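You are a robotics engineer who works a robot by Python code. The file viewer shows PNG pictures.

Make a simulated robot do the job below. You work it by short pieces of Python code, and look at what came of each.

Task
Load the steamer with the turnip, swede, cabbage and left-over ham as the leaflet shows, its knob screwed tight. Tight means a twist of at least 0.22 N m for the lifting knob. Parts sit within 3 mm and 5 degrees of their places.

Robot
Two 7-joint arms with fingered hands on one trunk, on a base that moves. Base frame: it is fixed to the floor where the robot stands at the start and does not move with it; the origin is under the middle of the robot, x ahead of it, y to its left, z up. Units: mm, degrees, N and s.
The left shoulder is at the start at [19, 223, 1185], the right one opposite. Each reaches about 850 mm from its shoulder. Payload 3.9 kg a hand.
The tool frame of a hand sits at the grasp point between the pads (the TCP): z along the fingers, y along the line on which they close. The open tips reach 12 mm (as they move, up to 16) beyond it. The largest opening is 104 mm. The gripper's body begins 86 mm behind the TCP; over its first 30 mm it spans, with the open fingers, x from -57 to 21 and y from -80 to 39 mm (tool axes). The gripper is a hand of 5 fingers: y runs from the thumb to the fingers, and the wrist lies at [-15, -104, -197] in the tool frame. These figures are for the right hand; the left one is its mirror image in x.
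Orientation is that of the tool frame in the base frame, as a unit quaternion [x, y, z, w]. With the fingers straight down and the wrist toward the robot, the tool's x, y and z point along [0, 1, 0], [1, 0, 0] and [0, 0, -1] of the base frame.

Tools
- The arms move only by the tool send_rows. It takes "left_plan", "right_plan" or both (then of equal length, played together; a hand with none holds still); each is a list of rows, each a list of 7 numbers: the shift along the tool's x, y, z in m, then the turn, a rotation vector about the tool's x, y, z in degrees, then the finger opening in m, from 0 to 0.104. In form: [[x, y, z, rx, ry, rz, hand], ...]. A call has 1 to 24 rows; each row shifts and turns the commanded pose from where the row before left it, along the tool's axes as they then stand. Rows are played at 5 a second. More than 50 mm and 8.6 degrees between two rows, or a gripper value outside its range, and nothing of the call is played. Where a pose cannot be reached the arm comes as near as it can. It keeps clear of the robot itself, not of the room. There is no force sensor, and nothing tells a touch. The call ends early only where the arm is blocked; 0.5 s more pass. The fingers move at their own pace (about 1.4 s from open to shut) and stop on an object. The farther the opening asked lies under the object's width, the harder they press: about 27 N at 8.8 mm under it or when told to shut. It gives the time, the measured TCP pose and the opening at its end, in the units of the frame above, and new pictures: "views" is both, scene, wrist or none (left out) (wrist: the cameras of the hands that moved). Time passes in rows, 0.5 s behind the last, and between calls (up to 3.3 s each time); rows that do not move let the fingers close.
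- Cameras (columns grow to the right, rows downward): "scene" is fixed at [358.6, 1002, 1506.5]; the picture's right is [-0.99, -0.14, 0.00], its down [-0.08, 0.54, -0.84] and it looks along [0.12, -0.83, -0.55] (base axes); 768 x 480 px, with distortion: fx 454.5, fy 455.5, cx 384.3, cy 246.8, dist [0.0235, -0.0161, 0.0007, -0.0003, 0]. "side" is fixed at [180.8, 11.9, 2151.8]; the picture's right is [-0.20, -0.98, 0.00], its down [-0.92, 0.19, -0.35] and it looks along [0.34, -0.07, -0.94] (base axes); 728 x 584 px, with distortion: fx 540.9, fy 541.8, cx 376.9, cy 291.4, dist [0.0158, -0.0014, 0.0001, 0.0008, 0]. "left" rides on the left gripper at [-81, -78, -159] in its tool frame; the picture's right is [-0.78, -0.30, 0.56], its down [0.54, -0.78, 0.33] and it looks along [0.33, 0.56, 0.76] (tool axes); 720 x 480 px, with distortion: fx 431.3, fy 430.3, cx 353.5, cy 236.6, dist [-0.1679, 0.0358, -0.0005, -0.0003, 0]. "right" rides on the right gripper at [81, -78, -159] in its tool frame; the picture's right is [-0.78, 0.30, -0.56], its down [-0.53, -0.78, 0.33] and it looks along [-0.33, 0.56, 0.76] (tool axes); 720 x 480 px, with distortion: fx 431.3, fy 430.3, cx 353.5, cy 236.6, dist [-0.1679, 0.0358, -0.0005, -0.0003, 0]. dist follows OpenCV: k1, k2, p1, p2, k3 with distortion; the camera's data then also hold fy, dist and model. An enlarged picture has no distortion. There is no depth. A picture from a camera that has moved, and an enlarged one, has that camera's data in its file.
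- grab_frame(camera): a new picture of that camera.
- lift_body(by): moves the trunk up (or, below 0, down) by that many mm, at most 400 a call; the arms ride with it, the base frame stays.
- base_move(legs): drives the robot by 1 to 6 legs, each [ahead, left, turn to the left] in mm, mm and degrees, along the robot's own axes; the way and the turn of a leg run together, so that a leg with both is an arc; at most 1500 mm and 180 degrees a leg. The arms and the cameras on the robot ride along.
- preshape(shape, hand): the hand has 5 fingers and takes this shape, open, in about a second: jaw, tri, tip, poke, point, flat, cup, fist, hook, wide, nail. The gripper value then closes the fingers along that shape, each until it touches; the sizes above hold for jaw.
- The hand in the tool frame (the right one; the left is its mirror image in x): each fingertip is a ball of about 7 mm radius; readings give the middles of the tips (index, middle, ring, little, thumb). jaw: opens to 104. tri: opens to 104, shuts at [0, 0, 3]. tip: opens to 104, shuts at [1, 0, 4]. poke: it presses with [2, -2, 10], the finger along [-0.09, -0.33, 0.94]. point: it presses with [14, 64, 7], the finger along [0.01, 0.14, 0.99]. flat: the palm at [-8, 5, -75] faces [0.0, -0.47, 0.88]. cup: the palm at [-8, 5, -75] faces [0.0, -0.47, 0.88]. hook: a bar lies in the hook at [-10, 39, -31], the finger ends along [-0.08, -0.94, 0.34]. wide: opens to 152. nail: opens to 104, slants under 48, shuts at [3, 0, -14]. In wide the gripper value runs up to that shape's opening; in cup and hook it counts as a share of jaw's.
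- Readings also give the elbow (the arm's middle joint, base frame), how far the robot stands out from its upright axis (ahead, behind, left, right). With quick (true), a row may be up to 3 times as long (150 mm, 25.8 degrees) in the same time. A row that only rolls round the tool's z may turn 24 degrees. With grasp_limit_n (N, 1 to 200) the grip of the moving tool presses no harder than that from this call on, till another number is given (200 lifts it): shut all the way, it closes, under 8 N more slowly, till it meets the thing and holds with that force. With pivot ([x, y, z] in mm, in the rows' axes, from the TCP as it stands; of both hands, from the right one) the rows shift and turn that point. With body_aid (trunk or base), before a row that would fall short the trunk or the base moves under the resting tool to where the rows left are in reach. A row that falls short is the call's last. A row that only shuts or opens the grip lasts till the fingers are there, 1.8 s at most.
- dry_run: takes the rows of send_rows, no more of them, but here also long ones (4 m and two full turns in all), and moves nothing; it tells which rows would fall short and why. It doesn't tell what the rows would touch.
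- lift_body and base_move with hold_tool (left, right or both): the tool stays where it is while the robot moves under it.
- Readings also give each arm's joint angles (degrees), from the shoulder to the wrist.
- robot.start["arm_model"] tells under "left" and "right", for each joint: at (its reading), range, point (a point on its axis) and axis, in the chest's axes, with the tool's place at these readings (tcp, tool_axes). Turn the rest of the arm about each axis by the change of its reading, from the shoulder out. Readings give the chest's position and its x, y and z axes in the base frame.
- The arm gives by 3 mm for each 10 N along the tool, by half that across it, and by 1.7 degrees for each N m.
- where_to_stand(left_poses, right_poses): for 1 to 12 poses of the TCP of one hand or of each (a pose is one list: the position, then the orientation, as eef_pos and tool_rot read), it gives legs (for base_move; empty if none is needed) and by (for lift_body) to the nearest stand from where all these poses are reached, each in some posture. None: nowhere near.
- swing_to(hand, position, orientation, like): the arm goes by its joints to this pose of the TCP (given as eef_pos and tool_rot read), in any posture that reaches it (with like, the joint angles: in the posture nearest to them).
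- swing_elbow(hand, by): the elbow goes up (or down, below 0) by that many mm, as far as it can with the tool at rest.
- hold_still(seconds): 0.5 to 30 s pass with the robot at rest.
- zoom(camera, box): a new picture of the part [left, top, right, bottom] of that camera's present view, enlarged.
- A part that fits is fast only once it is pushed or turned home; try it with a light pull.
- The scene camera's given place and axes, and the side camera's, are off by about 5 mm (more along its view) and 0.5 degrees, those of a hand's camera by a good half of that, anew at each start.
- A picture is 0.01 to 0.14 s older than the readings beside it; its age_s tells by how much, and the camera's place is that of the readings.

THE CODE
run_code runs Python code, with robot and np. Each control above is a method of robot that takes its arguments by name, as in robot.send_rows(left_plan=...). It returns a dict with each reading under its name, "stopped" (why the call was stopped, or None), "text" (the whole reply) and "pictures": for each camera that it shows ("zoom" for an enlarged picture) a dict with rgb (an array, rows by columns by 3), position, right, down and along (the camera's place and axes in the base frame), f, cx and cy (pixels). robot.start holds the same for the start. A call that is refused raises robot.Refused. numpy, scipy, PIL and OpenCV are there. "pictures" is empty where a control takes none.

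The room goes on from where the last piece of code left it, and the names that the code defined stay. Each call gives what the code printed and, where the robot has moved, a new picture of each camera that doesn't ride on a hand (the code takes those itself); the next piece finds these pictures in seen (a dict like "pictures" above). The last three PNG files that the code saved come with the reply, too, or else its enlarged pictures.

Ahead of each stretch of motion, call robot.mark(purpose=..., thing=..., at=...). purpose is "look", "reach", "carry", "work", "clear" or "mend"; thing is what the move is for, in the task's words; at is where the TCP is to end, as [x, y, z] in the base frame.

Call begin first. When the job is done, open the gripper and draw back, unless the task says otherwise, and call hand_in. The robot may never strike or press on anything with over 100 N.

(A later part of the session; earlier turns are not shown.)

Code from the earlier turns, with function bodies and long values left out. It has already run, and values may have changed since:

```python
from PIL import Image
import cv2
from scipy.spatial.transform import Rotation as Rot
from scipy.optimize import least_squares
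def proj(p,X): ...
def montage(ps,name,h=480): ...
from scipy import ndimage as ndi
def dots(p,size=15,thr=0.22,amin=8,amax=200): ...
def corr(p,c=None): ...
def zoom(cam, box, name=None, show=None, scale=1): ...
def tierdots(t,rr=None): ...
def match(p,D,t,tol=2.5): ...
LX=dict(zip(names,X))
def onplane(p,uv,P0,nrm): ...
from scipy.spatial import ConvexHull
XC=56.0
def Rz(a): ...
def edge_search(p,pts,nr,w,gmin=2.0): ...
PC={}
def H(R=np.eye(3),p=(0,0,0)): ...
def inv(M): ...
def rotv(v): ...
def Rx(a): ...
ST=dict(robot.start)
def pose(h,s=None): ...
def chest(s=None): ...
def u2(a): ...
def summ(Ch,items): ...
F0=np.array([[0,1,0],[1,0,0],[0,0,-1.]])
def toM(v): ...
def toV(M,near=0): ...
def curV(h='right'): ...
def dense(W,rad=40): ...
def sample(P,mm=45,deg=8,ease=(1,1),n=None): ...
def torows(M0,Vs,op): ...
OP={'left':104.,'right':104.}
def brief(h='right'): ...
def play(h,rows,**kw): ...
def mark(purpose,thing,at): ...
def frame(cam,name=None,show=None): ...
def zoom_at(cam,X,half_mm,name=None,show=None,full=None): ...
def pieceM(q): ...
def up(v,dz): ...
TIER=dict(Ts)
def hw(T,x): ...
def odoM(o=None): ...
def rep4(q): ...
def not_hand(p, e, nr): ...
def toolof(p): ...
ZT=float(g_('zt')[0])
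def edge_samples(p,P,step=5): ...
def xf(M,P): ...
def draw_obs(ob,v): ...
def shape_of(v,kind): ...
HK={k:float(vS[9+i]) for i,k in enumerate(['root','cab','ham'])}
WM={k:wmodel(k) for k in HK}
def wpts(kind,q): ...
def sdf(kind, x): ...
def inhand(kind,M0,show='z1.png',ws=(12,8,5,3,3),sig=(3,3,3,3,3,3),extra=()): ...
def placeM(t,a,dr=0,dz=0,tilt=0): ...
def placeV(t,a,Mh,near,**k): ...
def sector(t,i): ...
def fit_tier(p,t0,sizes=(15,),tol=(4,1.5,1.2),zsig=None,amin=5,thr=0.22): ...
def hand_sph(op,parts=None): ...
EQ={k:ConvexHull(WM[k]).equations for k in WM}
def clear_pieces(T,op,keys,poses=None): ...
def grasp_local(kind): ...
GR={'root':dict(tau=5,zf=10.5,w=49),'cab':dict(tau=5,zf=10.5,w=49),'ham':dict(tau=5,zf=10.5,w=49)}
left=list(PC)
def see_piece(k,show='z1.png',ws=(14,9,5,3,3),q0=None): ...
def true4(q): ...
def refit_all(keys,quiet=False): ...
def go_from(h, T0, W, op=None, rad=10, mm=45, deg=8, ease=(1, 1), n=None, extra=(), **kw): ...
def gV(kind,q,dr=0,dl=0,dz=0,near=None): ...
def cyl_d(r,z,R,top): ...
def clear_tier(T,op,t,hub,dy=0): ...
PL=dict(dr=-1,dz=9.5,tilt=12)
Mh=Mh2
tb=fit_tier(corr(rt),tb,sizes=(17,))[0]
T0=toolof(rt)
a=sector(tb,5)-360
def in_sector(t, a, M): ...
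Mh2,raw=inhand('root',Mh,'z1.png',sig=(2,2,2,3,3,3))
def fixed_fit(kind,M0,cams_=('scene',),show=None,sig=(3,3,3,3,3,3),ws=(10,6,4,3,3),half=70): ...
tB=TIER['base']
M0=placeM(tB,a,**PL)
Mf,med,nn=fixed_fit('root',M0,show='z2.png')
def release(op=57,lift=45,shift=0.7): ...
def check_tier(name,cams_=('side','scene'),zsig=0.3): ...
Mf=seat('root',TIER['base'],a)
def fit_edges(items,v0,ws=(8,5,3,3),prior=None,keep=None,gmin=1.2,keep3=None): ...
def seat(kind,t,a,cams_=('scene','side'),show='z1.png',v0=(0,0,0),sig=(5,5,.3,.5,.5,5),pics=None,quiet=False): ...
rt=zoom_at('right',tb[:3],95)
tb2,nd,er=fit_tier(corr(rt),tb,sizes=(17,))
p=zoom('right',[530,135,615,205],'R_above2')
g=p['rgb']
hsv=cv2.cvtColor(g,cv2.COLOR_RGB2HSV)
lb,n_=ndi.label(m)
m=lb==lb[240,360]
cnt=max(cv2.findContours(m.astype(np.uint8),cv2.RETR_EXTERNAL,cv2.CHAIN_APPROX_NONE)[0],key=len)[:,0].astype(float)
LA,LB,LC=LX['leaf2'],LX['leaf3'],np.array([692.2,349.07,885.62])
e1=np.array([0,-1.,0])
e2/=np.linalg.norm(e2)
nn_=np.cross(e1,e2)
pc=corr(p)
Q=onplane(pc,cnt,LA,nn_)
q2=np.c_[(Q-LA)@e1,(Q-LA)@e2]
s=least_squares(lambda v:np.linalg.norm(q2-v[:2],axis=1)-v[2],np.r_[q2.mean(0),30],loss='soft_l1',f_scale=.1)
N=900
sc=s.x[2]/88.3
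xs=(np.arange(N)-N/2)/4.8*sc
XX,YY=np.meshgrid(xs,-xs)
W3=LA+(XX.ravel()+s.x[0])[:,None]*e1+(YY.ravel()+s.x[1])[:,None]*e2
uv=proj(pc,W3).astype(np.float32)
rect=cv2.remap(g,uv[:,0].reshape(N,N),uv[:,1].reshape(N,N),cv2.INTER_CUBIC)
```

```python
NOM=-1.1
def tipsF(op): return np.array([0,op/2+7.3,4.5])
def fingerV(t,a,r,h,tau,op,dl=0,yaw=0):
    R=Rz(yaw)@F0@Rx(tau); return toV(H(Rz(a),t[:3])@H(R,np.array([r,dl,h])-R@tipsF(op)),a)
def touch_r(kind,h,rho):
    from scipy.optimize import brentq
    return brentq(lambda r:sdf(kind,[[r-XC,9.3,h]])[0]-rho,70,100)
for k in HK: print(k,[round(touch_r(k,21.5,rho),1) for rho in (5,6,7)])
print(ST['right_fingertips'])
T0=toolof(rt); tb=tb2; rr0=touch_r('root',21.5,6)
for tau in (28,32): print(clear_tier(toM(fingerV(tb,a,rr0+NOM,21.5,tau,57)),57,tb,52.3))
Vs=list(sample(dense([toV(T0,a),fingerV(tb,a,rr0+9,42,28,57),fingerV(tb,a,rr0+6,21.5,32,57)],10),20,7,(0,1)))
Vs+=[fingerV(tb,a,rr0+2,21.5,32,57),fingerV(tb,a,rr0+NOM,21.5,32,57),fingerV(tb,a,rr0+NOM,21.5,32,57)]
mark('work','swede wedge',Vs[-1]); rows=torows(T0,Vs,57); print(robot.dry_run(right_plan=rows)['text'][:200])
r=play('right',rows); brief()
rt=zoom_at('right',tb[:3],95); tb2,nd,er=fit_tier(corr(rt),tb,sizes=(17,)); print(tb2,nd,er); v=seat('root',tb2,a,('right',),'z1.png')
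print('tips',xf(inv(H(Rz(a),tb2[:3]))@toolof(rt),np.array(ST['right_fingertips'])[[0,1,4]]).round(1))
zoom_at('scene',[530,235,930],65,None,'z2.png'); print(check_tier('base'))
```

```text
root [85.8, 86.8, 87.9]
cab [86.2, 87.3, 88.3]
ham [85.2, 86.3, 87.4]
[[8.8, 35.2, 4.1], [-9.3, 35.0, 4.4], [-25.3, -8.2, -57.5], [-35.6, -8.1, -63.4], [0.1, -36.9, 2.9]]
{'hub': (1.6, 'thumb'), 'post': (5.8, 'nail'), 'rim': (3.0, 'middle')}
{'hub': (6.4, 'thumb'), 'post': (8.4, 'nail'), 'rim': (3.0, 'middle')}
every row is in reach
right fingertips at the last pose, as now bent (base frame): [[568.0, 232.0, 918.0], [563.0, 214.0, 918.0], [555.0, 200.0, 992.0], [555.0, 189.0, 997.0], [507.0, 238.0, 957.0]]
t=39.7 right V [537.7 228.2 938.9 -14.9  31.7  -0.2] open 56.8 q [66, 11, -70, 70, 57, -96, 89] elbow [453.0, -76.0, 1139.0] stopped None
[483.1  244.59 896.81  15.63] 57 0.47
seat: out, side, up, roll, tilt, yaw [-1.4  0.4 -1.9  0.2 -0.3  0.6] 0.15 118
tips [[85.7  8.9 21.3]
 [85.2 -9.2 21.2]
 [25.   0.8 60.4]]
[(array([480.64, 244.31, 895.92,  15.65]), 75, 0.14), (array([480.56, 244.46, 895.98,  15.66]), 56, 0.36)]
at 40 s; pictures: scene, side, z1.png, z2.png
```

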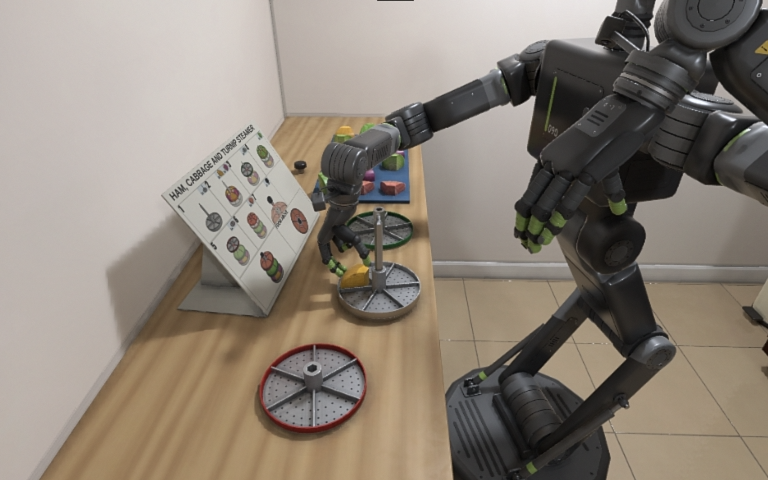

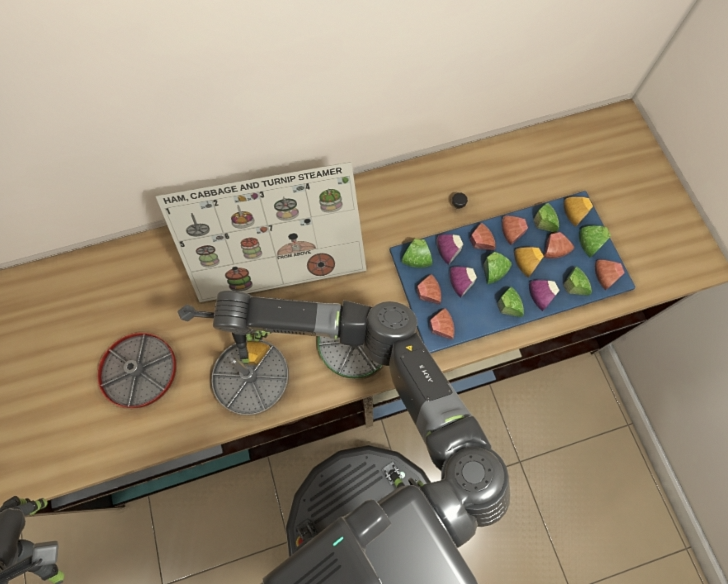

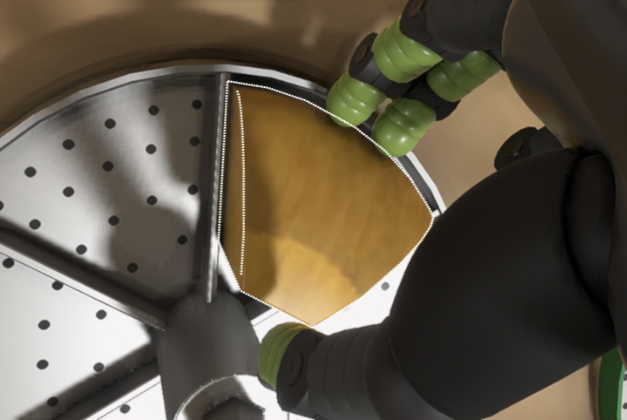

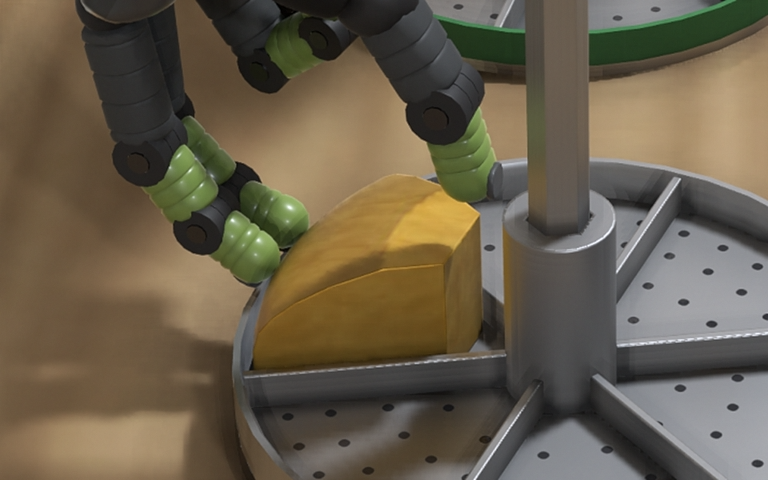

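```python
HUB={'base':52.3,'green':63.8,'red':44.0}
PLACED={'base':{},'green':{},'red':{}}   # sector index -> (kind, [out, side, yaw])
PLACED['base'][5]=('root',np.array([-1.3,.5,.6])); left.remove('A2')
ONTABLE=['green','red']
def seatM(t,i,o): return placeM(t,sector(t,i))@H(Rz(o[2]),[o[0],o[1],0])
def seat(kind,t,i,pics,show='z1.png',v0=(NOM,0,0),ws=(10,7,4,3,3)):
    v,med,nn,obs=fit_edges([(p,lambda v:xf(seatM(t,i,v),WM[kind])) for p in pics],v0,ws=ws,keep=not_hand,keep3=lambda X:X[:,2]>t[2]+13.5,prior=lambda v:(v-v0)*.05)
    if show: montage([cv2.resize(i_,None,fx=420/i_.shape[0],fy=420/i_.shape[0]) for i_ in [draw_obs(o,v) for o in obs]],show)
    return v,round(float(med),2),nn
def hull_dist(X,M,kind):
    E=EQ[kind]; return (xf(inv(M),X)@E[:,:3].T+E[:,3]).max(1)
def surf_pts(kind):
    P=WM[kind]; h=ConvexHull(P); out=[P]
    for s_ in h.simplices:
        if np.ptp(P[s_],axis=0).max()>20: out.append(np.array([P[s_].T@w for w in [(.5,.5,0),(0,.5,.5),(.5,0,.5),(.25,.75,0),(.75,.25,0),(.33,.33,.34)]]))
    return np.concatenate(out)
SP={k:surf_pts(k) for k in WM}
LN=np.array([-0.870,0,0.493]); LP=np.array([690.,0,886])
def obstacles(X,skip=()):
    # signed distances of true-frame points to the things in the room
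    d={}; B_=TIER['base']; r=np.linalg.norm(X[:,:2]-B_[:2],axis=1)
    d['post']=np.minimum(cyl_d(r,X[:,2],8.1,1060),cyl_d(r,X[:,2],4.1,1078))
    for n,t in TIER.items():
        if n in skip: continue
        r=np.linalg.norm(X[:,:2]-t[:2],axis=1); d['hub_'+n]=cyl_d(r,X[:,2],15,t[2]+HUB[n]); d['dish_'+n]=cyl_d(r,X[:,2],88,t[2]+12)
        for i,(kind,o) in PLACED[n].items(): d[f'{n}{i}']=hull_dist(X,seatM(t,i,o),kind)
    for k in left:
        if k not in skip and (np.linalg.norm(X[:,:2]-PC[k]['q'][:2],axis=1)<90).any(): d[k]=hull_dist(X,pieceM(PC[k]['q']),PC[k]['kind'])
    d['leaflet']=np.max([(X-LP)@LN,X[:,1]-352,-74-X[:,1],X[:,2]-1152],axis=0)
    return d
def path_clear(Vs,op,held=None,skip=(),lim=12,sub=3,pts=None):
    S,nm=hand_sph(op); P=S[:,:3]; R=S[:,3]; nm=list(nm)
    if held: Q=xf(held[1],SP[held[0]]); P=np.r_[P,Q]; R=np.r_[R,np.zeros(len(Q))]; nm+=['held']*len(Q)
    if pts is not None: P=np.r_[P,pts]; R=np.r_[R,np.zeros(len(pts))]; nm+=['held']*len(pts)
    res={}; Vs=np.array(Vs)
    for j in np.linspace(0,len(Vs)-1,(len(Vs)-1)*sub+1):
        v=np.array([np.interp(j,np.arange(len(Vs)),Vs[:,c]) for c in range(6)])
        for n,d in obstacles(xf(odoM()@toM(v),P),skip).items():
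            c=d-R; i=c.argmin()
            if c[i]<res.get(n,(lim,))[0]: res[n]=(round(float(c[i]),1),nm[i],round(float(j),1))
    return res
def dry(rows,h='right'):
    if len(rows)>24:
        # join rows pairwise for the test
        out=[]
        for i in range(0,len(rows),2):
            M=np.eye(4)
            for r_ in rows[i:i+2]: M=M@H(rotv(r_[3:6]),np.array(r_[:3])*1000)
            out.append([float(x) for x in np.r_[M[:3,3]/1000,Rot.from_matrix(M[:3,:3]).as_rotvec(degrees=True),rows[i][6]]])
        rows=out
    t=robot.dry_run(**{h+'_plan':rows})['text']; return t.startswith('every row is in reach'),t
def safe_go(W,op,rad,held=None,skip=(),minc=3,T0=None,mm=45,deg=8,ease=(1,1),pts=None,force=False,hop=None,**kw):
    T0=pose('right') if T0 is None else T0; v0=toV(T0,curV()[3])
    Vs=sample(dense([v0]+list(W),rad),mm,deg,ease); rows=torows(T0,Vs,op)
    cl=path_clear(Vs,hop or (48.5 if held else float(np.max(op))),held,skip,pts=pts); ok,txt=dry(rows); print(len(rows),'rows; clear',cl)
    if not force and (not ok or any(c[0]<minc for c in cl.values())): print(txt); raise RuntimeError('path refused')
    r=play('right',rows,**kw); brief(); return r
def vias(a,zc,t):
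    # way round the post between the tray side and the sector at heading a
    am=(a+180)%360-180
    if 20<am<=80: return [np.r_[t[0]+95,t[1]-20,zc]]
    if 80<am<=140: return [np.r_[t[0]-88,t[1]-30,zc],np.r_[t[0]-75,t[1]+70,zc]]
    if -30<am<=20: return [np.r_[t[0]+80,t[1]-110,zc]]
    if am>140 or am<-170: return [np.r_[t[0]-88,t[1]-90,zc]]
    return []
def with_angles(P,v0,v1,f1=1.0):
    # spread the turn from v0 to v1 over the way
    P=[np.array(p[:3],float) for p in P]; s=np.r_[0,np.cumsum([np.linalg.norm(b-a) for a,b in zip(P[:-1],P[1:])])]; f=np.clip(s/(s[-1]*f1),0,1)
    return [np.r_[p,v0[3:]+(v1[3:]-v0[3:])*x] for p,x in zip(P,f)]
def leave_way(zc):
    c=curV(); t=rep4(TIER['base']); d=c[:2]-t[:2]; a=np.degrees(np.arctan2(d[1],d[0]))
    w0=c+np.r_[5*u2(a)+[0,0,8],0,0,0]; w1=np.r_[c[:2]+18*u2(a)[:2],zc,c[3:]]
    return [w0,w1],[w1[:3]]+vias(a,zc,t)[::-1]
def to_pick(k,near,zc=1000,op=63,hov=58):
    d=PC[k]; g=gV(d['kind'],rep4(d['q']),near=near); mark('reach',NAME[k],g)
    W0,P=leave_way(zc); P=P+[np.r_[g[:2],max(zc,g[2]+hov+25)]]
    W=W0+with_angles(P,W0[-1],g)[1:]+[up(g,hov)]
    return safe_go(W,op,[5,25]+[50]*(len(P)-2)+[30],minc=1.5,ease=(1,2))
NAME={k:{'cab':'cabbage wedge','ham':'ham wedge','root':'swede wedge' if k in('A2','B4','C6') else 'turnip wedge'}[d['kind']] for k,d in PC.items()}
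def look_piece(k,show='z1.png'):
    q,raw=see_piece(k,show); q0=rep4(PC[k]['q'])
    return q,raw
def fixed_pics(X,cams_=('side','scene'),half=60): return [corr(zoom_at(c,X,half)) for c in cams_]
def check_seats(name,idx=None,cams_=('side',),show=None):
    t=TIER[name]
    for i,(kind,o) in list(PLACED[name].items()):
        if idx is not None and i not in idx: continue
        v,med,nn=seat(kind,t,i,fixed_pics(hw(seatM(t,i,o),[0,0,20]),cams_),show,v0=o)
        if nn>60 and med<.6: PLACED[name][i]=(kind,v)
        print(name,i,'off',(v-[NOM,0,0]).round(1),'=',np.hypot(v[0]-NOM,v[1]).round(1),med,nn)
to_pick('B2',96)
qA,raw=look_piece('B2'); check_seats('base',show='z2.png')
```

```text
18 rows; clear {}
t=44.5 right V [ 619.8 -296.5  970.8   96.4    4.7    0. ] open 62.1 q [51, 77, -56, 68, 117, -82, -91] elbow [345.0, -414.0, 1216.0] stopped None
B2 seen [ 616.48 -298.79  896.02   96.48] diff [0.31 0.16 0.17 0.42] 0.37 180
base 5 off [-0.3  1.   0.2] = 1.1 0.28 182
at 44 s; pictures: scene, side, z1.png, z2.png
```

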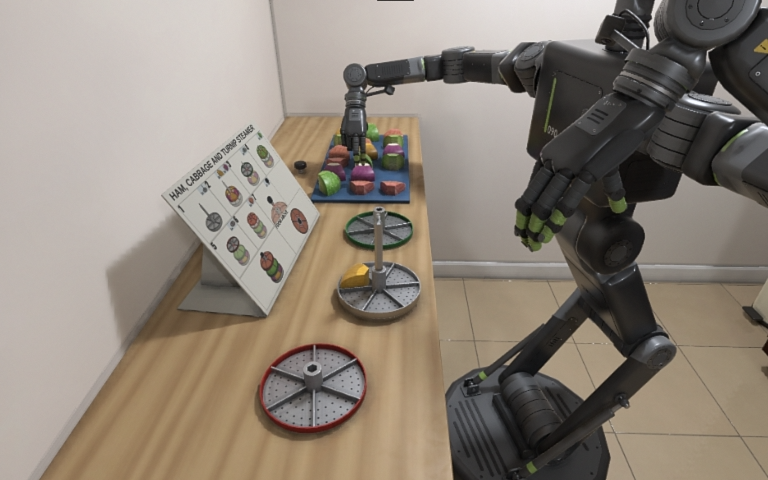

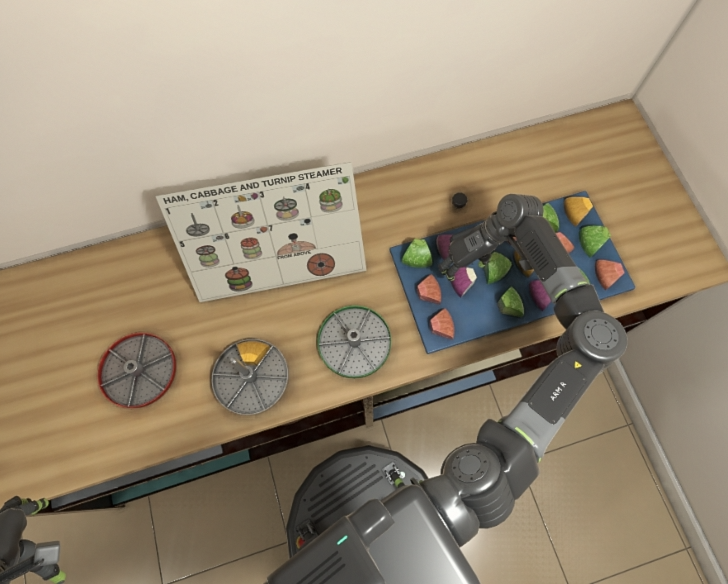

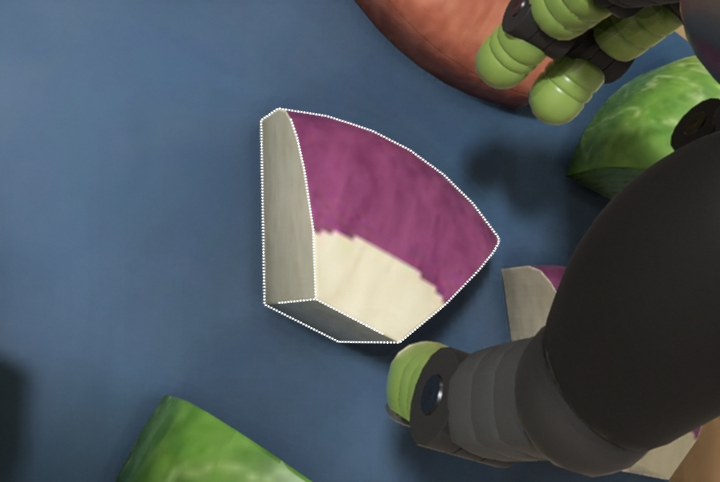

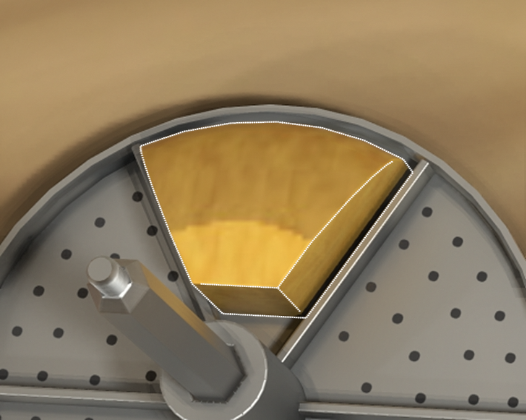

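```python
def descend(k,q,raw,op=63,dr=0,minc=1.0,yaw=0):
    kind=PC[k]['kind']; PC[k]['q']=np.r_[true4(q)[:2],ZT,true4(q)[3]]; g=gV(kind,q,dr=dr,near=curV()[3]); mark('reach',NAME[k],g)
    safe_go([up(g,38),g],op,[10],T0=toolof(raw),mm=24,ease=(0,2),minc=minc)
    q2,raw2=see_piece(k,'z1.png',q0=q); print('hand off',(toV(toolof(raw2),g[3])-gV(kind,q2,near=g[3])).round(1)); return q2,raw2
def grab(k,q,raw,force=12,lift=32):
    global Mh
    kind=PC[k]['kind']; T0=toolof(raw); g=gV(kind,q,near=curV()[3]); e=toV(T0,g[3])-g; rows=[]; eL=Rz(-g[3])@e[:3]
    if abs(eL[0])>3.5 or abs(eL[1])>5 or abs(e[2])>4 or abs(e[3])>6: raise RuntimeError('off')
    if abs(eL[1])>1.5 or abs(e[2])>1.2 or abs(e[3])>2.5: rows=torows(T0,[g],OP['right']); T0=toM(g)
    play('right',rows+[[0,0,0,0,0,0,0.]],grasp_limit_n=force); w=ST['right_opening']; print('shut on',w)
    if not 44<w<54: raise RuntimeError('width')
    c=curV(); mark('carry',NAME[k],up(c,lift))
    play('right',torows(toM(c),[up(c,5),up(c,16),up(c,lift)],0)); brief()
    if ST['right_opening']<42: raise RuntimeError('lost')
    left.remove(k); Mh,raw=inhand(kind,inv(T0)@pieceM(q),'z2.png',sig=(3,3,3,4,4,4)); return Mh
q2,raw2=descend('B2',qA,raw); grab('B2',q2,raw2);
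```

```text
4 rows; clear {'B2': (3.1, 'index', 2.3), 'B3': (7.0, 'thumb', 1.0), 'B1': (5.7, 'middle', 3.0)}
t=45.7 right V [ 615.  -299.9  914.2   96.3    4.7    0. ] open 62.1 q [46, 74, -60, 64, 119, -76, -97] elbow [349.0, -409.0, 1204.0] stopped None
B2 seen [ 615.15 -300.79  895.73   96.33] diff [-1.33 -2.   -0.29 -0.14] 0.2 118
hand off [ 0.3  0.2 -0.3 -0.1 -0.4  0.3]
shut on 47.7
t=48.1 right V [ 616.9 -299.5  946.4   96.3    4.7   -0.1] open 47.3 q [48, 77, -58, 67, 118, -78, -94] elbow [347.0, -414.0, 1213.0] stopped None
in hand shift [-1.88 -0.11  0.57 -0.51  0.53 -0.02] 0.23 158 tips r,y,z [[87.7, 8.4, 10.8], [87.6, -7.6, 10.9], [25.3, -0.9, 16.0]] dist [5.4 5.2 3.7]
at 48 s; pictures: scene, side, z1.png, z2.png
```

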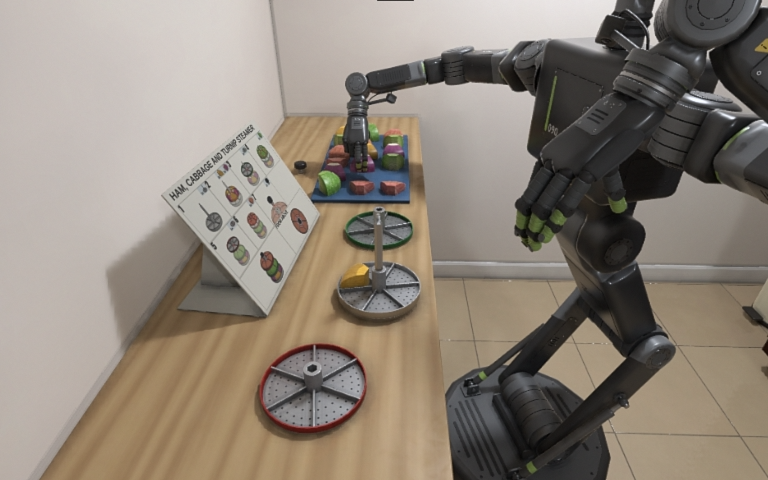

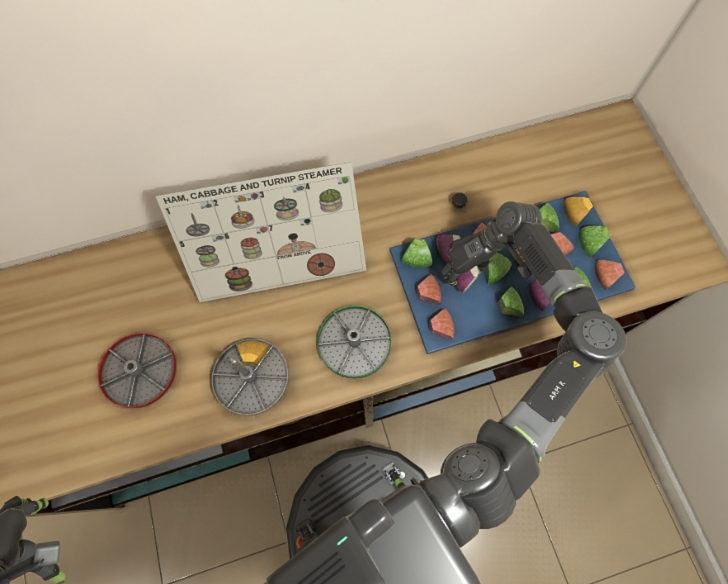

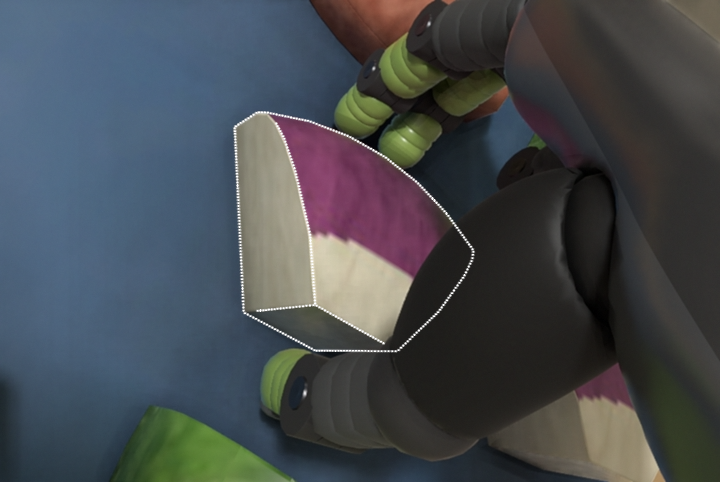

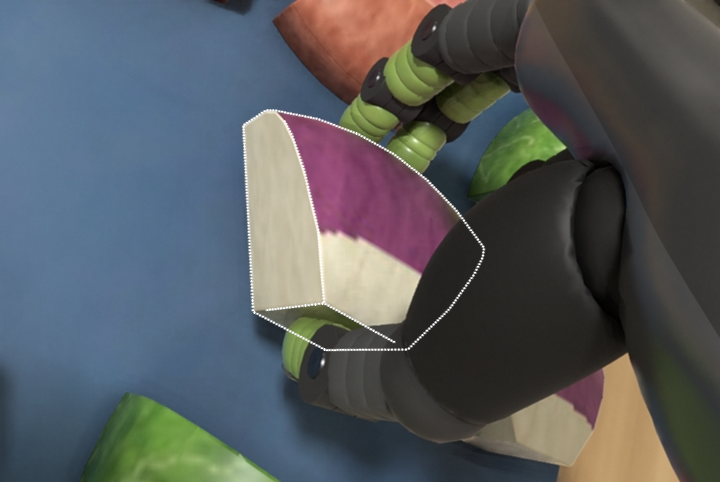

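```python
def occluded(C,X,hulls):
    # is the ray from camera C to each X cut by one of the convex hulls (planes in world)?
    occ=np.zeros(len(X),bool); D=X-C; L=np.linalg.norm(D,axis=1)
    for E in hulls:
        num=-(E[:,:3]@C+E[:,3]); den=D@E[:,:3].T
        with np.errstate(divide='ignore',invalid='ignore'): t=num/den
        tin=np.where(den<0,t,-np.inf).max(1); tout=np.where(den>0,t,np.inf).min(1)
        occ|=(tin<tout)&(tin<1-2.5/L)&(tout>0)&((np.minimum(tout,1)-tin)*L>1.0)
    return occ
def cylP(t,R,z0,z1,n=16): a=np.arange(n)*2*np.pi/n; return np.array([(t[0]+R*np.cos(x),t[1]+R*np.sin(x),z) for x in a for z in(z0,z1)])
def grow(P,g): E=ConvexHull(P).equations.copy(); E[:,3]-=g; return E
def hand_occ(C,X,T,op,g=2.5):
    S,_=hand_sph(op,['thumb','index','middle','ring','little','palm','palm2']); P=xf(T,S[:,:3]); D=X-C; L=np.linalg.norm(D,axis=1); D=D/L[:,None]
    s=(P-C)@D.T; d2=((P-C)**2).sum(1)[:,None]-s**2
    return ((d2<((S[:,3]+g)**2)[:,None])&(s<L[None])&(s>0)).any(0)
def locate(name,t0,held=None,show='z3.png',half=100,ws=(14,8,5,3),skip=()):
    raw=zoom_at('right',t0[:3]+[0,0,15],half); p=corr(raw); T=toolof(raw); C=p['position']; t=np.array(t0,float); pl={i:x for i,x in PLACED[name].items() if i not in skip}
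    Dd=dots(p,size=17,amin=5,amax=500); obs=[]
    for it,w in enumerate(ws):
        hulls={i:grow(xf(seatM(t,i,o),WM[kd]),1.0) for i,(kd,o) in PLACED[name].items()}
        oth=[grow(cylP(t,15,t[2],t[2]+HUB[name]),1.5),grow(cylP(t,8.1,t[2],1078),1.5)]+([grow(xf(T@held[1],WM[held[0]]),1.5)] if held else [])
        obs=[]
        for i,(kd,o) in pl.items():
            fn=lambda t,i=i,kd=kd,o=o:xf(seatM(t,i,o),WM[kd]); P=fn(t)
            if ((P-C)@p['along']).min()<40: continue
            S=edge_samples(p,P); a=S[:,0].astype(int); b=S[:,1].astype(int); tt=S[:,2:3]; nr=S[:,3:]; X=P[a]*(1-tt)+P[b]*tt
            e,ok=edge_search(p,proj(p,X),nr,w,1.5); ok&=not_hand(p,e,nr)&(X[:,2]>t[2]+14)&~occluded(C,X,oth+[h for j,h in hulls.items() if j!=i])&~hand_occ(C,X,T,ST['right_opening'])
            obs.append((p,fn,a[ok],b[ok],tt[ok],nr[ok],e[ok]))
        d,j=match(p,Dd,t,[4,2.5,1.5,1.2][it]) if len(Dd) else (np.zeros((0,2)),np.zeros(0,int))
        if len(j): ok=~occluded(C,tierdots(t)[j],oth+list(hulls.values()))&~hand_occ(C,tierdots(t)[j],T,ST['right_opening']); d,j=d[ok],j[ok]
        def rs(t):
            r=[(t-t0)*[.1,.1,.3,.5]]
            if len(j): r.append(2*(proj(p,tierdots(t)[j])-d).ravel())
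            for _,fn,a,b,tt,nr,e in obs:
                if len(a): P=fn(t); r.append(((proj(p,P[a]*(1-tt)+P[b]*tt)-e)*nr).sum(1))
            return np.concatenate(r)
        s=least_squares(rs,t,loss='cauchy',f_scale=max(.8,w/4),max_nfev=30); t=s.x
    ne=sum(len(o[2]) for o in obs); print('tier',t.round(2),'diff',(t-t0).round(1),'dots',len(j),'edges',ne,'med',np.median(np.abs(s.fun)).round(2))
    if show:
        im=p['rgb'].copy()
        for _,fn,a,b,tt,nr,e in obs:
            P=fn(t)
            if len(a):
                for x in proj(p,P[a]*(1-tt)+P[b]*tt): cv2.circle(im,(int(x[0]*16),int(x[1]*16)),12,(255,255,255),-1,cv2.LINE_AA,4)
        if len(j):
            for x in proj(p,tierdots(t)[j]): cv2.circle(im,(int(x[0]*16),int(x[1]*16)),20,(255,0,0),-1,cv2.LINE_AA,4)
        a_=np.radians(np.arange(0,360,6))
        for R_,z_ in((15,HUB[name]),(88,12)):
            for x in proj(p,np.c_[t[0]+R_*np.cos(a_),t[1]+R_*np.sin(a_),np.full(len(a_),t[2]+z_)]): cv2.circle(im,(int(x[0]*16),int(x[1]*16)),12,(0,255,255),-1,cv2.LINE_AA,4)
        Image.fromarray(im).save(show)
    if len(j)*4+ne<70: raise RuntimeError('tier not well seen')
    return t,raw
def azim(t,i):
    a=sector(t,i)%360; return a-360 if a>255 else a
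TILT={'root':12,'cab':14,'ham':11}; TAUP={'root':30,'cab':34,'ham':26}
def to_place(kind,name,i,what,zc=1000,lift_first=True):
    t=rep4(TIER[name]); a=azim(t,i)
    hv=placeV(t,a,Mh,a,dr=5,dz=HK[kind]+1 if len(PLACED[name]) else 40,tilt=TILT[kind]); mark('carry',what,placeV(t,a,Mh,a,dr=-1,dz=9.5,tilt=TILT[kind]))
    c=curV(); zc=max(zc,hv[2]+25); P=[np.r_[c[:2],zc] if lift_first else c[:3]]+vias(a,zc,t)+[np.r_[hv[:2]+14*u2(a)[:2],zc]]
    W=with_angles(P,c,hv,.93)+[hv]; rad=[35]+[50]*(len(P)-2)+[25]
    if not lift_first: W=W[1:]; rad=rad[1:]
    safe_go(W,0,rad,held=(kind,Mh),ease=(1,2))
    if ST['right_opening']<42: raise RuntimeError('lost')
def look_place(kind,name,i,t0=None,sig=(2,2,2,3,3,3)):
    global Mh
    Mh,_=inhand(kind,Mh,'z2.png',sig=sig,ws=(8,5,3,3))
    t,raw=locate(name,rep4(TIER[name]) if t0 is None else t0,(kind,Mh)); print('wedge in sector',in_sector(t,azim(t,i),toolof(raw)@Mh).round(1)); return t,raw
to_place('root','base',2,'turnip wedge'); t_,raw=look_place('root','base',2)
```

```text
17 rows; clear {}
t=52.6 right V [413.5 256.6 957.9 165.6  16.    0.9] open 47.8 q [70, 4, -78, 77, 88, -90, -73] elbow [448.0, -42.0, 1156.0] stopped None
in hand shift [ 0.17 -0.43 -0.83  0.29  0.23  0.07] 0.25 155 tips r,y,z [[87.5, 8.8, 11.7], [87.6, -8.7, 11.9], [25.1, -0.3, 16.7]] dist [5.2 5.3 4. ]
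tier [482.8  242.13 895.55  15.7 ] diff [ 0.7 -0.  -0.4  0.1] dots 40 edges 30 med 0.22
wedge in sector [ 7.9  2.5 37.8  0.  12.2  0.6]
at 53 s; pictures: scene, side, z2.png, z3.png
```

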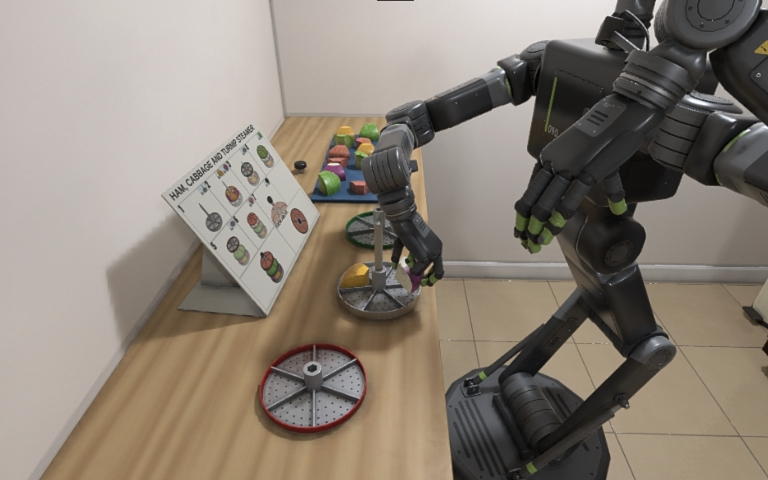

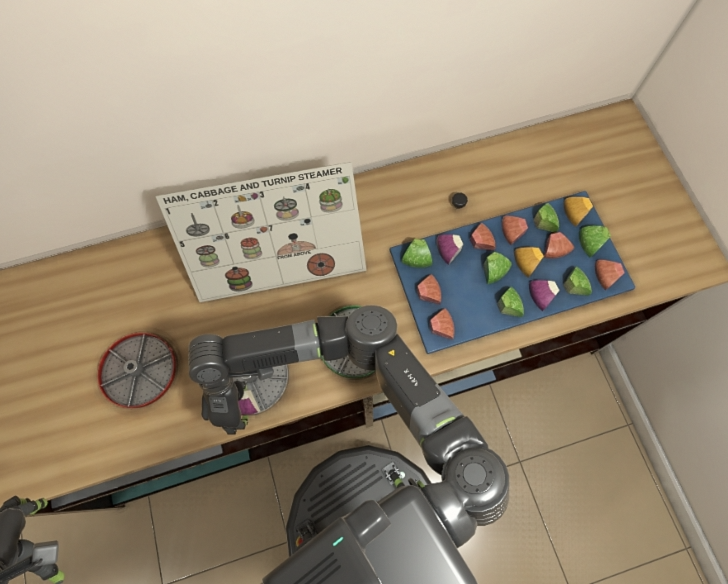

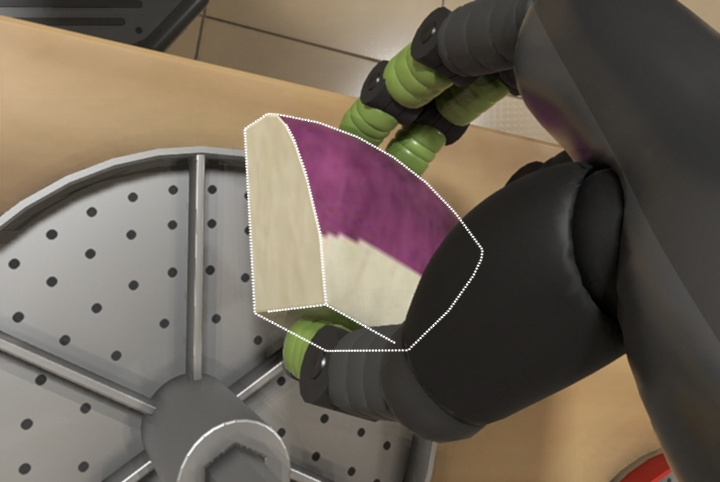

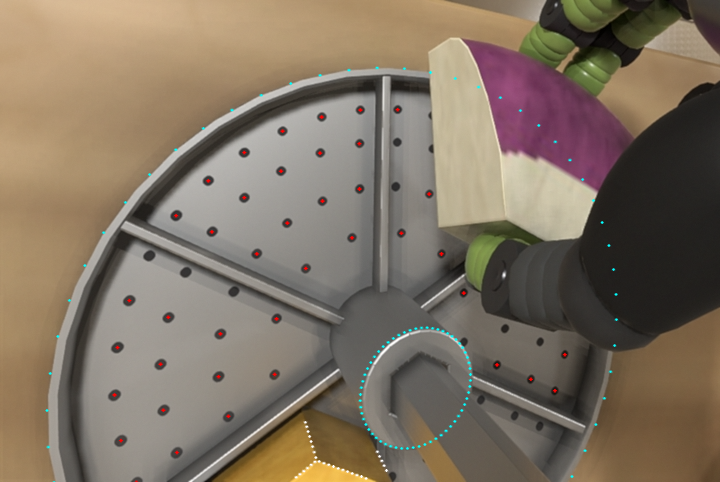

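```python
def lower(kind,name,i,t,raw,dr=-1,dz=9.0):
    a=azim(t,i); tl=TILT[kind]; W=[placeV(t,a,Mh,a,dr=dr+1,dz=22,tilt=tl),placeV(t,a,Mh,a,dr=dr,dz=dz,tilt=tl)]
    print(clear_tier(toM(W[-1]),48.5,t,HUB[name],-1.2))
    go_from('right',toolof(raw),W,op=0,rad=8,mm=16,ease=(0,1))
    return look_place(kind,name,i,t)
def let_go(kind,name,i,t,raw,op=54):
    a=azim(t,i); T0=toolof(raw); s_=in_sector(t,a,T0@Mh)
    if abs(s_[1])>2.0 or not -3.2<s_[0]<1.3 or not 6<s_[2]<12 or abs(s_[3])>2.5: raise RuntimeError('not over its place')
    r0=touch_r(kind,21.5,6); tau0=toV(T0)[4]; tp=TAUP[kind]; n=int(np.ceil((tp-tau0)/7.5))
    Vs=[toV(T0,a)]+[fingerV(t,a,90.5,21.5,tau0+(tp-tau0)*(j+1)/n,op) for j in range(n)]+[fingerV(t,a,r0+1.5,21.5,tp,op),fingerV(t,a,r0+NOM,21.5,tp,op)]
    rows=torows(T0,Vs,op); rows[0]=[0,0,0,0,0,0,op/1000]; ok,txt=dry(rows)
    if not ok: print(txt); raise RuntimeError('reach')
    mark('carry',WHAT,Vs[-1]); play('right',rows); brief()
    t2,raw2=locate(name,t,None,None); v,med,nn=seat(kind,t2,i,[corr(raw2)],'z1.png'); PLACED[name][i]=(kind,v)
    print('seated off',(v-[NOM,0,0]).round(1),med,nn,'tips',xf(inv(H(Rz(a),t2[:3]))@toolof(raw2),np.array(ST['right_fingertips'])[[0,1,4]]).round(1).tolist()); return t2,raw2
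WHAT='turnip wedge'
t_,raw=lower('root','base',2,t_,raw); t_,raw=let_go('root','base',2,t_,raw); check_seats('base',[2],('scene','side'),'z3.png')
```

```text
{'hub': (2.3, 'thumb'), 'post': (4.1, 'wrist'), 'rim': (1.2, 'middle')}
t=53.6 right V [423.2 257.3 926.8 166.   15.6   0.5] open 48.0 q [67, 4, -79, 74, 87, -88, -78] elbow [444.0, -42.0, 1144.0] stopped None
in hand shift [ 0.13  0.49  0.24  1.18 -0.43 -0.98] 0.32 146 tips r,y,z [[87.3, 9.1, 11.0], [87.7, -8.4, 11.5], [25.0, 0.2, 17.2]] dist [5.  5.4 4. ]
tier [483.38 242.07 895.98  15.65] diff [ 0.6 -0.1  0.4 -0. ] dots 34 edges 23 med 0.23
wedge in sector [-0.8 -0.   7.8 -0.6 11.6  1.1]
t=55.5 right V [424.6 257.  940.  165.5  30.    0.1] open 53.9 q [71, 3, -84, 81, 77, -89, -67] elbow [448.0, -32.0, 1160.0] stopped None
tier [483.15 241.8  895.06  15.65] diff [-0.2 -0.3 -0.9  0. ] dots 40 edges 65 med 0.26
seated off [-0.1  1.9  0. ] 0.18 87 tips [[86.0, 8.9, 23.7], [85.5, -8.8, 24.2], [26.4, 0.7, 58.9]]
base 2 off [-0.1  1.8  0.4] = 1.8 0.33 126
at 56 s; pictures: scene, side, z2.png, z1.png, z3.png
```

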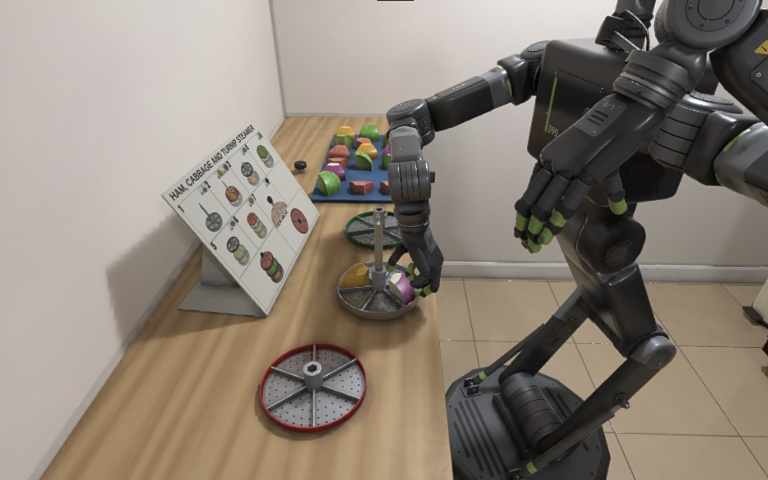

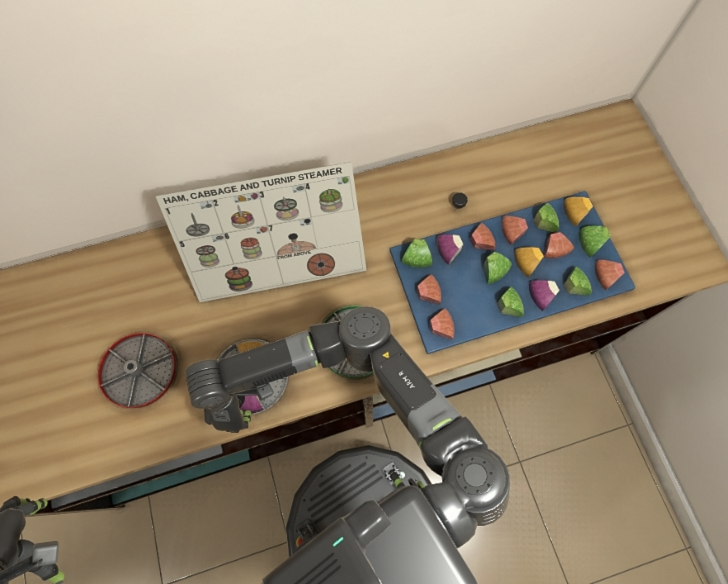

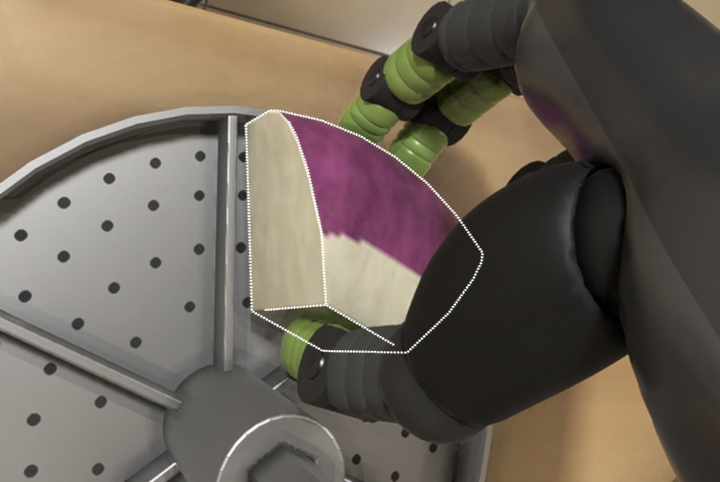

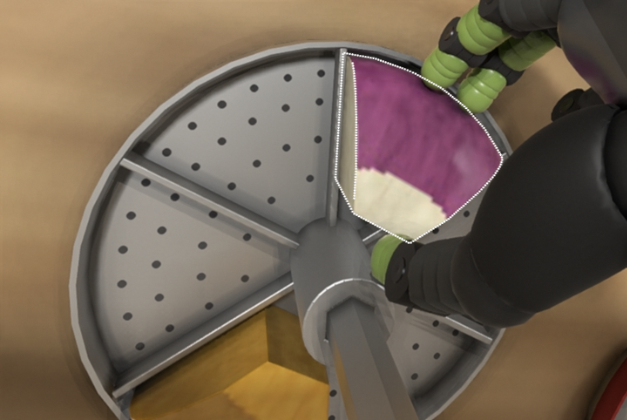

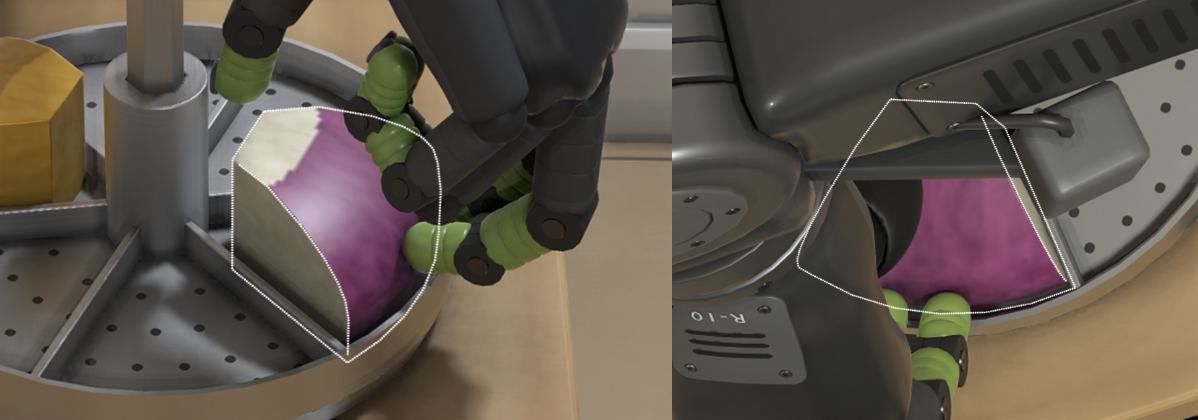

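```python
refit_all(left)
def gl(kind,yaw=0,tau=None,dr=0,dl=0,dz=0,piv=-50):
    g=dict(GR[kind]); 
    if tau is not None: g['tau']=tau
    R=F0@Rx(g['tau']); f=np.array([0,g['w']/2+7.6,4.7])
    return H(np.eye(3),[piv,0,0])@H(Rz(yaw))@H(np.eye(3),[-piv+dr,dl,dz])@H(R,np.array([87.0-XC,0,g['zf']])-R@f)
for k in ['C2','B4']:
    for op in (60,):
        for yaw in (-18,-12,-6,0,6,12,18):
            for tau in (5,0):
                print(k,op,yaw,tau,clear_pieces(pieceM(PC[k]['q'])@gl('root',yaw,tau),op,[x for x in left if x!='A4']))
CHR=H(Rz(-ST['robot x, y, heading'][2]))@H(np.eye(3),[-ST['robot x, y, heading'][0],-ST['robot x, y, heading'][1],0])@chest(); print(CHR.round(3))
def chest_at(X,Y,psi,dz=0): return H(Rz(psi),[X,Y,dz])@CHR
def pick_items(keys): return [(k,pieceM(PC[k]['q'])@grasp_local(PC[k]['kind'])) for k in keys]
for st in [(70,54,21),(80,-60,22),(95,-150,22),(105,-260,22),(110,-330,25),(110,-300,35)]:
    print(st,summ(chest_at(*st),pick_items(['A4','C2','B4','C6'])))
zoom('side',[385,185,645,360],None,'z1.png');
```

```text
C2 60 -18 5 {'C1': (8.8, 'index'), 'C2': (1.6, 'index'), 'C3': (8.1, 'thumb'), 'floor': 3.9}
C2 60 -18 0 {'C1': (10.6, 'middle'), 'C2': (1.5, 'index'), 'C3': (5.8, 'thumb'), 'floor': 4.3}
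C2 60 -12 5 {'C1': (-0.9, 'middle'), 'C2': (1.8, 'index'), 'C3': (8.1, 'thumb'), 'floor': 3.9}
C2 60 -12 0 {'C1': (2.7, 'middle'), 'C2': (1.6, 'index'), 'C3': (5.7, 'thumb'), 'floor': 4.3}
C2 60 -6 5 {'C1': (-4.2, 'middle'), 'C2': (1.6, 'index'), 'C3': (8.1, 'thumb'), 'floor': 3.9}
C2 60 -6 0 {'C1': (-0.5, 'middle'), 'C2': (1.4, 'index'), 'C3': (5.6, 'thumb'), 'floor': 4.3}
C2 60 0 5 {'C1': (-6.3, 'middle'), 'C2': (1.8, 'index'), 'C3': (7.9, 'thumb'), 'floor': 3.9}
C2 60 0 0 {'C1': (-2.6, 'middle'), 'C2': (1.6, 'index'), 'C3': (5.4, 'thumb'), 'floor': 4.3}
C2 60 6 5 {'C1': (-5.2, 'middle'), 'C2': (1.6, 'index'), 'C3': (7.7, 'thumb'), 'floor': 3.9}
C2 60 6 0 {'C1': (-2.4, 'middle'), 'C2': (1.5, 'index'), 'C3': (5.1, 'thumb'), 'floor': 4.3}
C2 60 12 5 {'C1': (-2.6, 'middle'), 'C2': (1.4, 'index'), 'C3': (7.4, 'thumb'), 'floor': 3.9}
C2 60 12 0 {'C1': (-1.1, 'middle'), 'C2': (1.3, 'index'), 'C3': (4.9, 'thumb'), 'floor': 4.3}
C2 60 18 5 {'C1': (0.2, 'middle'), 'C2': (1.3, 'index'), 'C3': (7.1, 'thumb'), 'floor': 3.9}
C2 60 18 0 {'C1': (2.0, 'middle'), 'C2': (1.2, 'index'), 'C3': (4.6, 'thumb'), 'floor': 4.3}
B4 60 -18 5 {'B3': (6.1, 'index'), 'B4': (1.6, 'index'), 'B5': (-0.8, 'thumb'), 'C4': (10.5, 'middle'), 'floor': 3.9}
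B4 60 -18 0 {'B3': (7.9, 'index'), 'B4': (1.5, 'index'), 'B5': (-3.6, 'thumb'), 'C4': (10.4, 'middle'), 'floor': 4.3}
B4 60 -12 5 {'B3': (-0.4, 'index'), 'B4': (1.8, 'index'), 'B5': (-1.3, 'thumb'), 'floor': 3.9}
B4 60 -12 0 {'B3': (1.1, 'index'), 'B4': (1.6, 'index'), 'B5': (-4.0, 'thumb'), 'floor': 4.3}
B4 60 -6 5 {'B3': (-3.2, 'middle'), 'B4': (1.6, 'index'), 'B5': (-1.8, 'thumb'), 'floor': 3.9}
B4 60 -6 0 {'B3': (-0.8, 'middle'), 'B4': (1.4, 'index'), 'B5': (-4.4, 'thumb'), 'floor': 4.3}
B4 60 0 5 {'B3': (-7.2, 'middle'), 'B4': (1.8, 'index'), 'B5': (-1.6, 'thumb'), 'floor': 3.9}
B4 60 0 0 {'B3': (-5.7, 'middle'), 'B4': (1.6, 'index'), 'B5': (-4.2, 'thumb'), 'floor': 4.3}
B4 60 6 5 {'B3': (-1.9, 'middle'), 'B4': (1.6, 'index'), 'B5': (-2.0, 'thumb'), 'floor': 3.9}
B4 60 6 0 {'B3': (-1.0, 'middle'), 'B4': (1.5, 'index'), 'B5': (-4.1, 'thumb'), 'floor': 4.3}
B4 60 12 5 {'B3': (6.8, 'middle'), 'B4': (1.4, 'index'), 'B5': (-2.8, 'thumb'), 'floor': 3.9}
B4 60 12 0 {'B3': (7.6, 'middle'), 'B4': (1.3, 'index'), 'B5': (-4.7, 'thumb'), 'floor': 4.3}
B4 60 18 5 {'B4': (1.3, 'index'), 'B5': (-3.1, 'thumb'), 'floor': 3.9}
B4 60 18 0 {'B4': (1.2, 'index'), 'B5': (-5.5, 'thumb'), 'floor': 4.3}
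[[   1.      0.      0.    -28.89]
 [  -0.      1.      0.      4.12]
 [  -0.     -0.      1.   1266.8 ]
 [   0.      0.      0.      1.  ]]
(70, 54, 21) A4:14/-125 C2:-- B4:-- C6:--
(80, -60, 22) A4:25/-100 C2:26/-90 B4:20/-111 C6:--
(95, -150, 22) A4:31/-85 C2:31/-77 B4:28/-93 C6:--
(105, -260, 22) A4:39/-67 C2:36/-66 B4:34/-76 C6:--
(110, -330, 25) A4:33/-55 C2:38/-60 B4:37/-66 C6:23/-101
(110, -300, 35) A4:29/-62 C2:39/-56 B4:39/-70 C6:23/-102
at 56 s; pictures: z1.png
```

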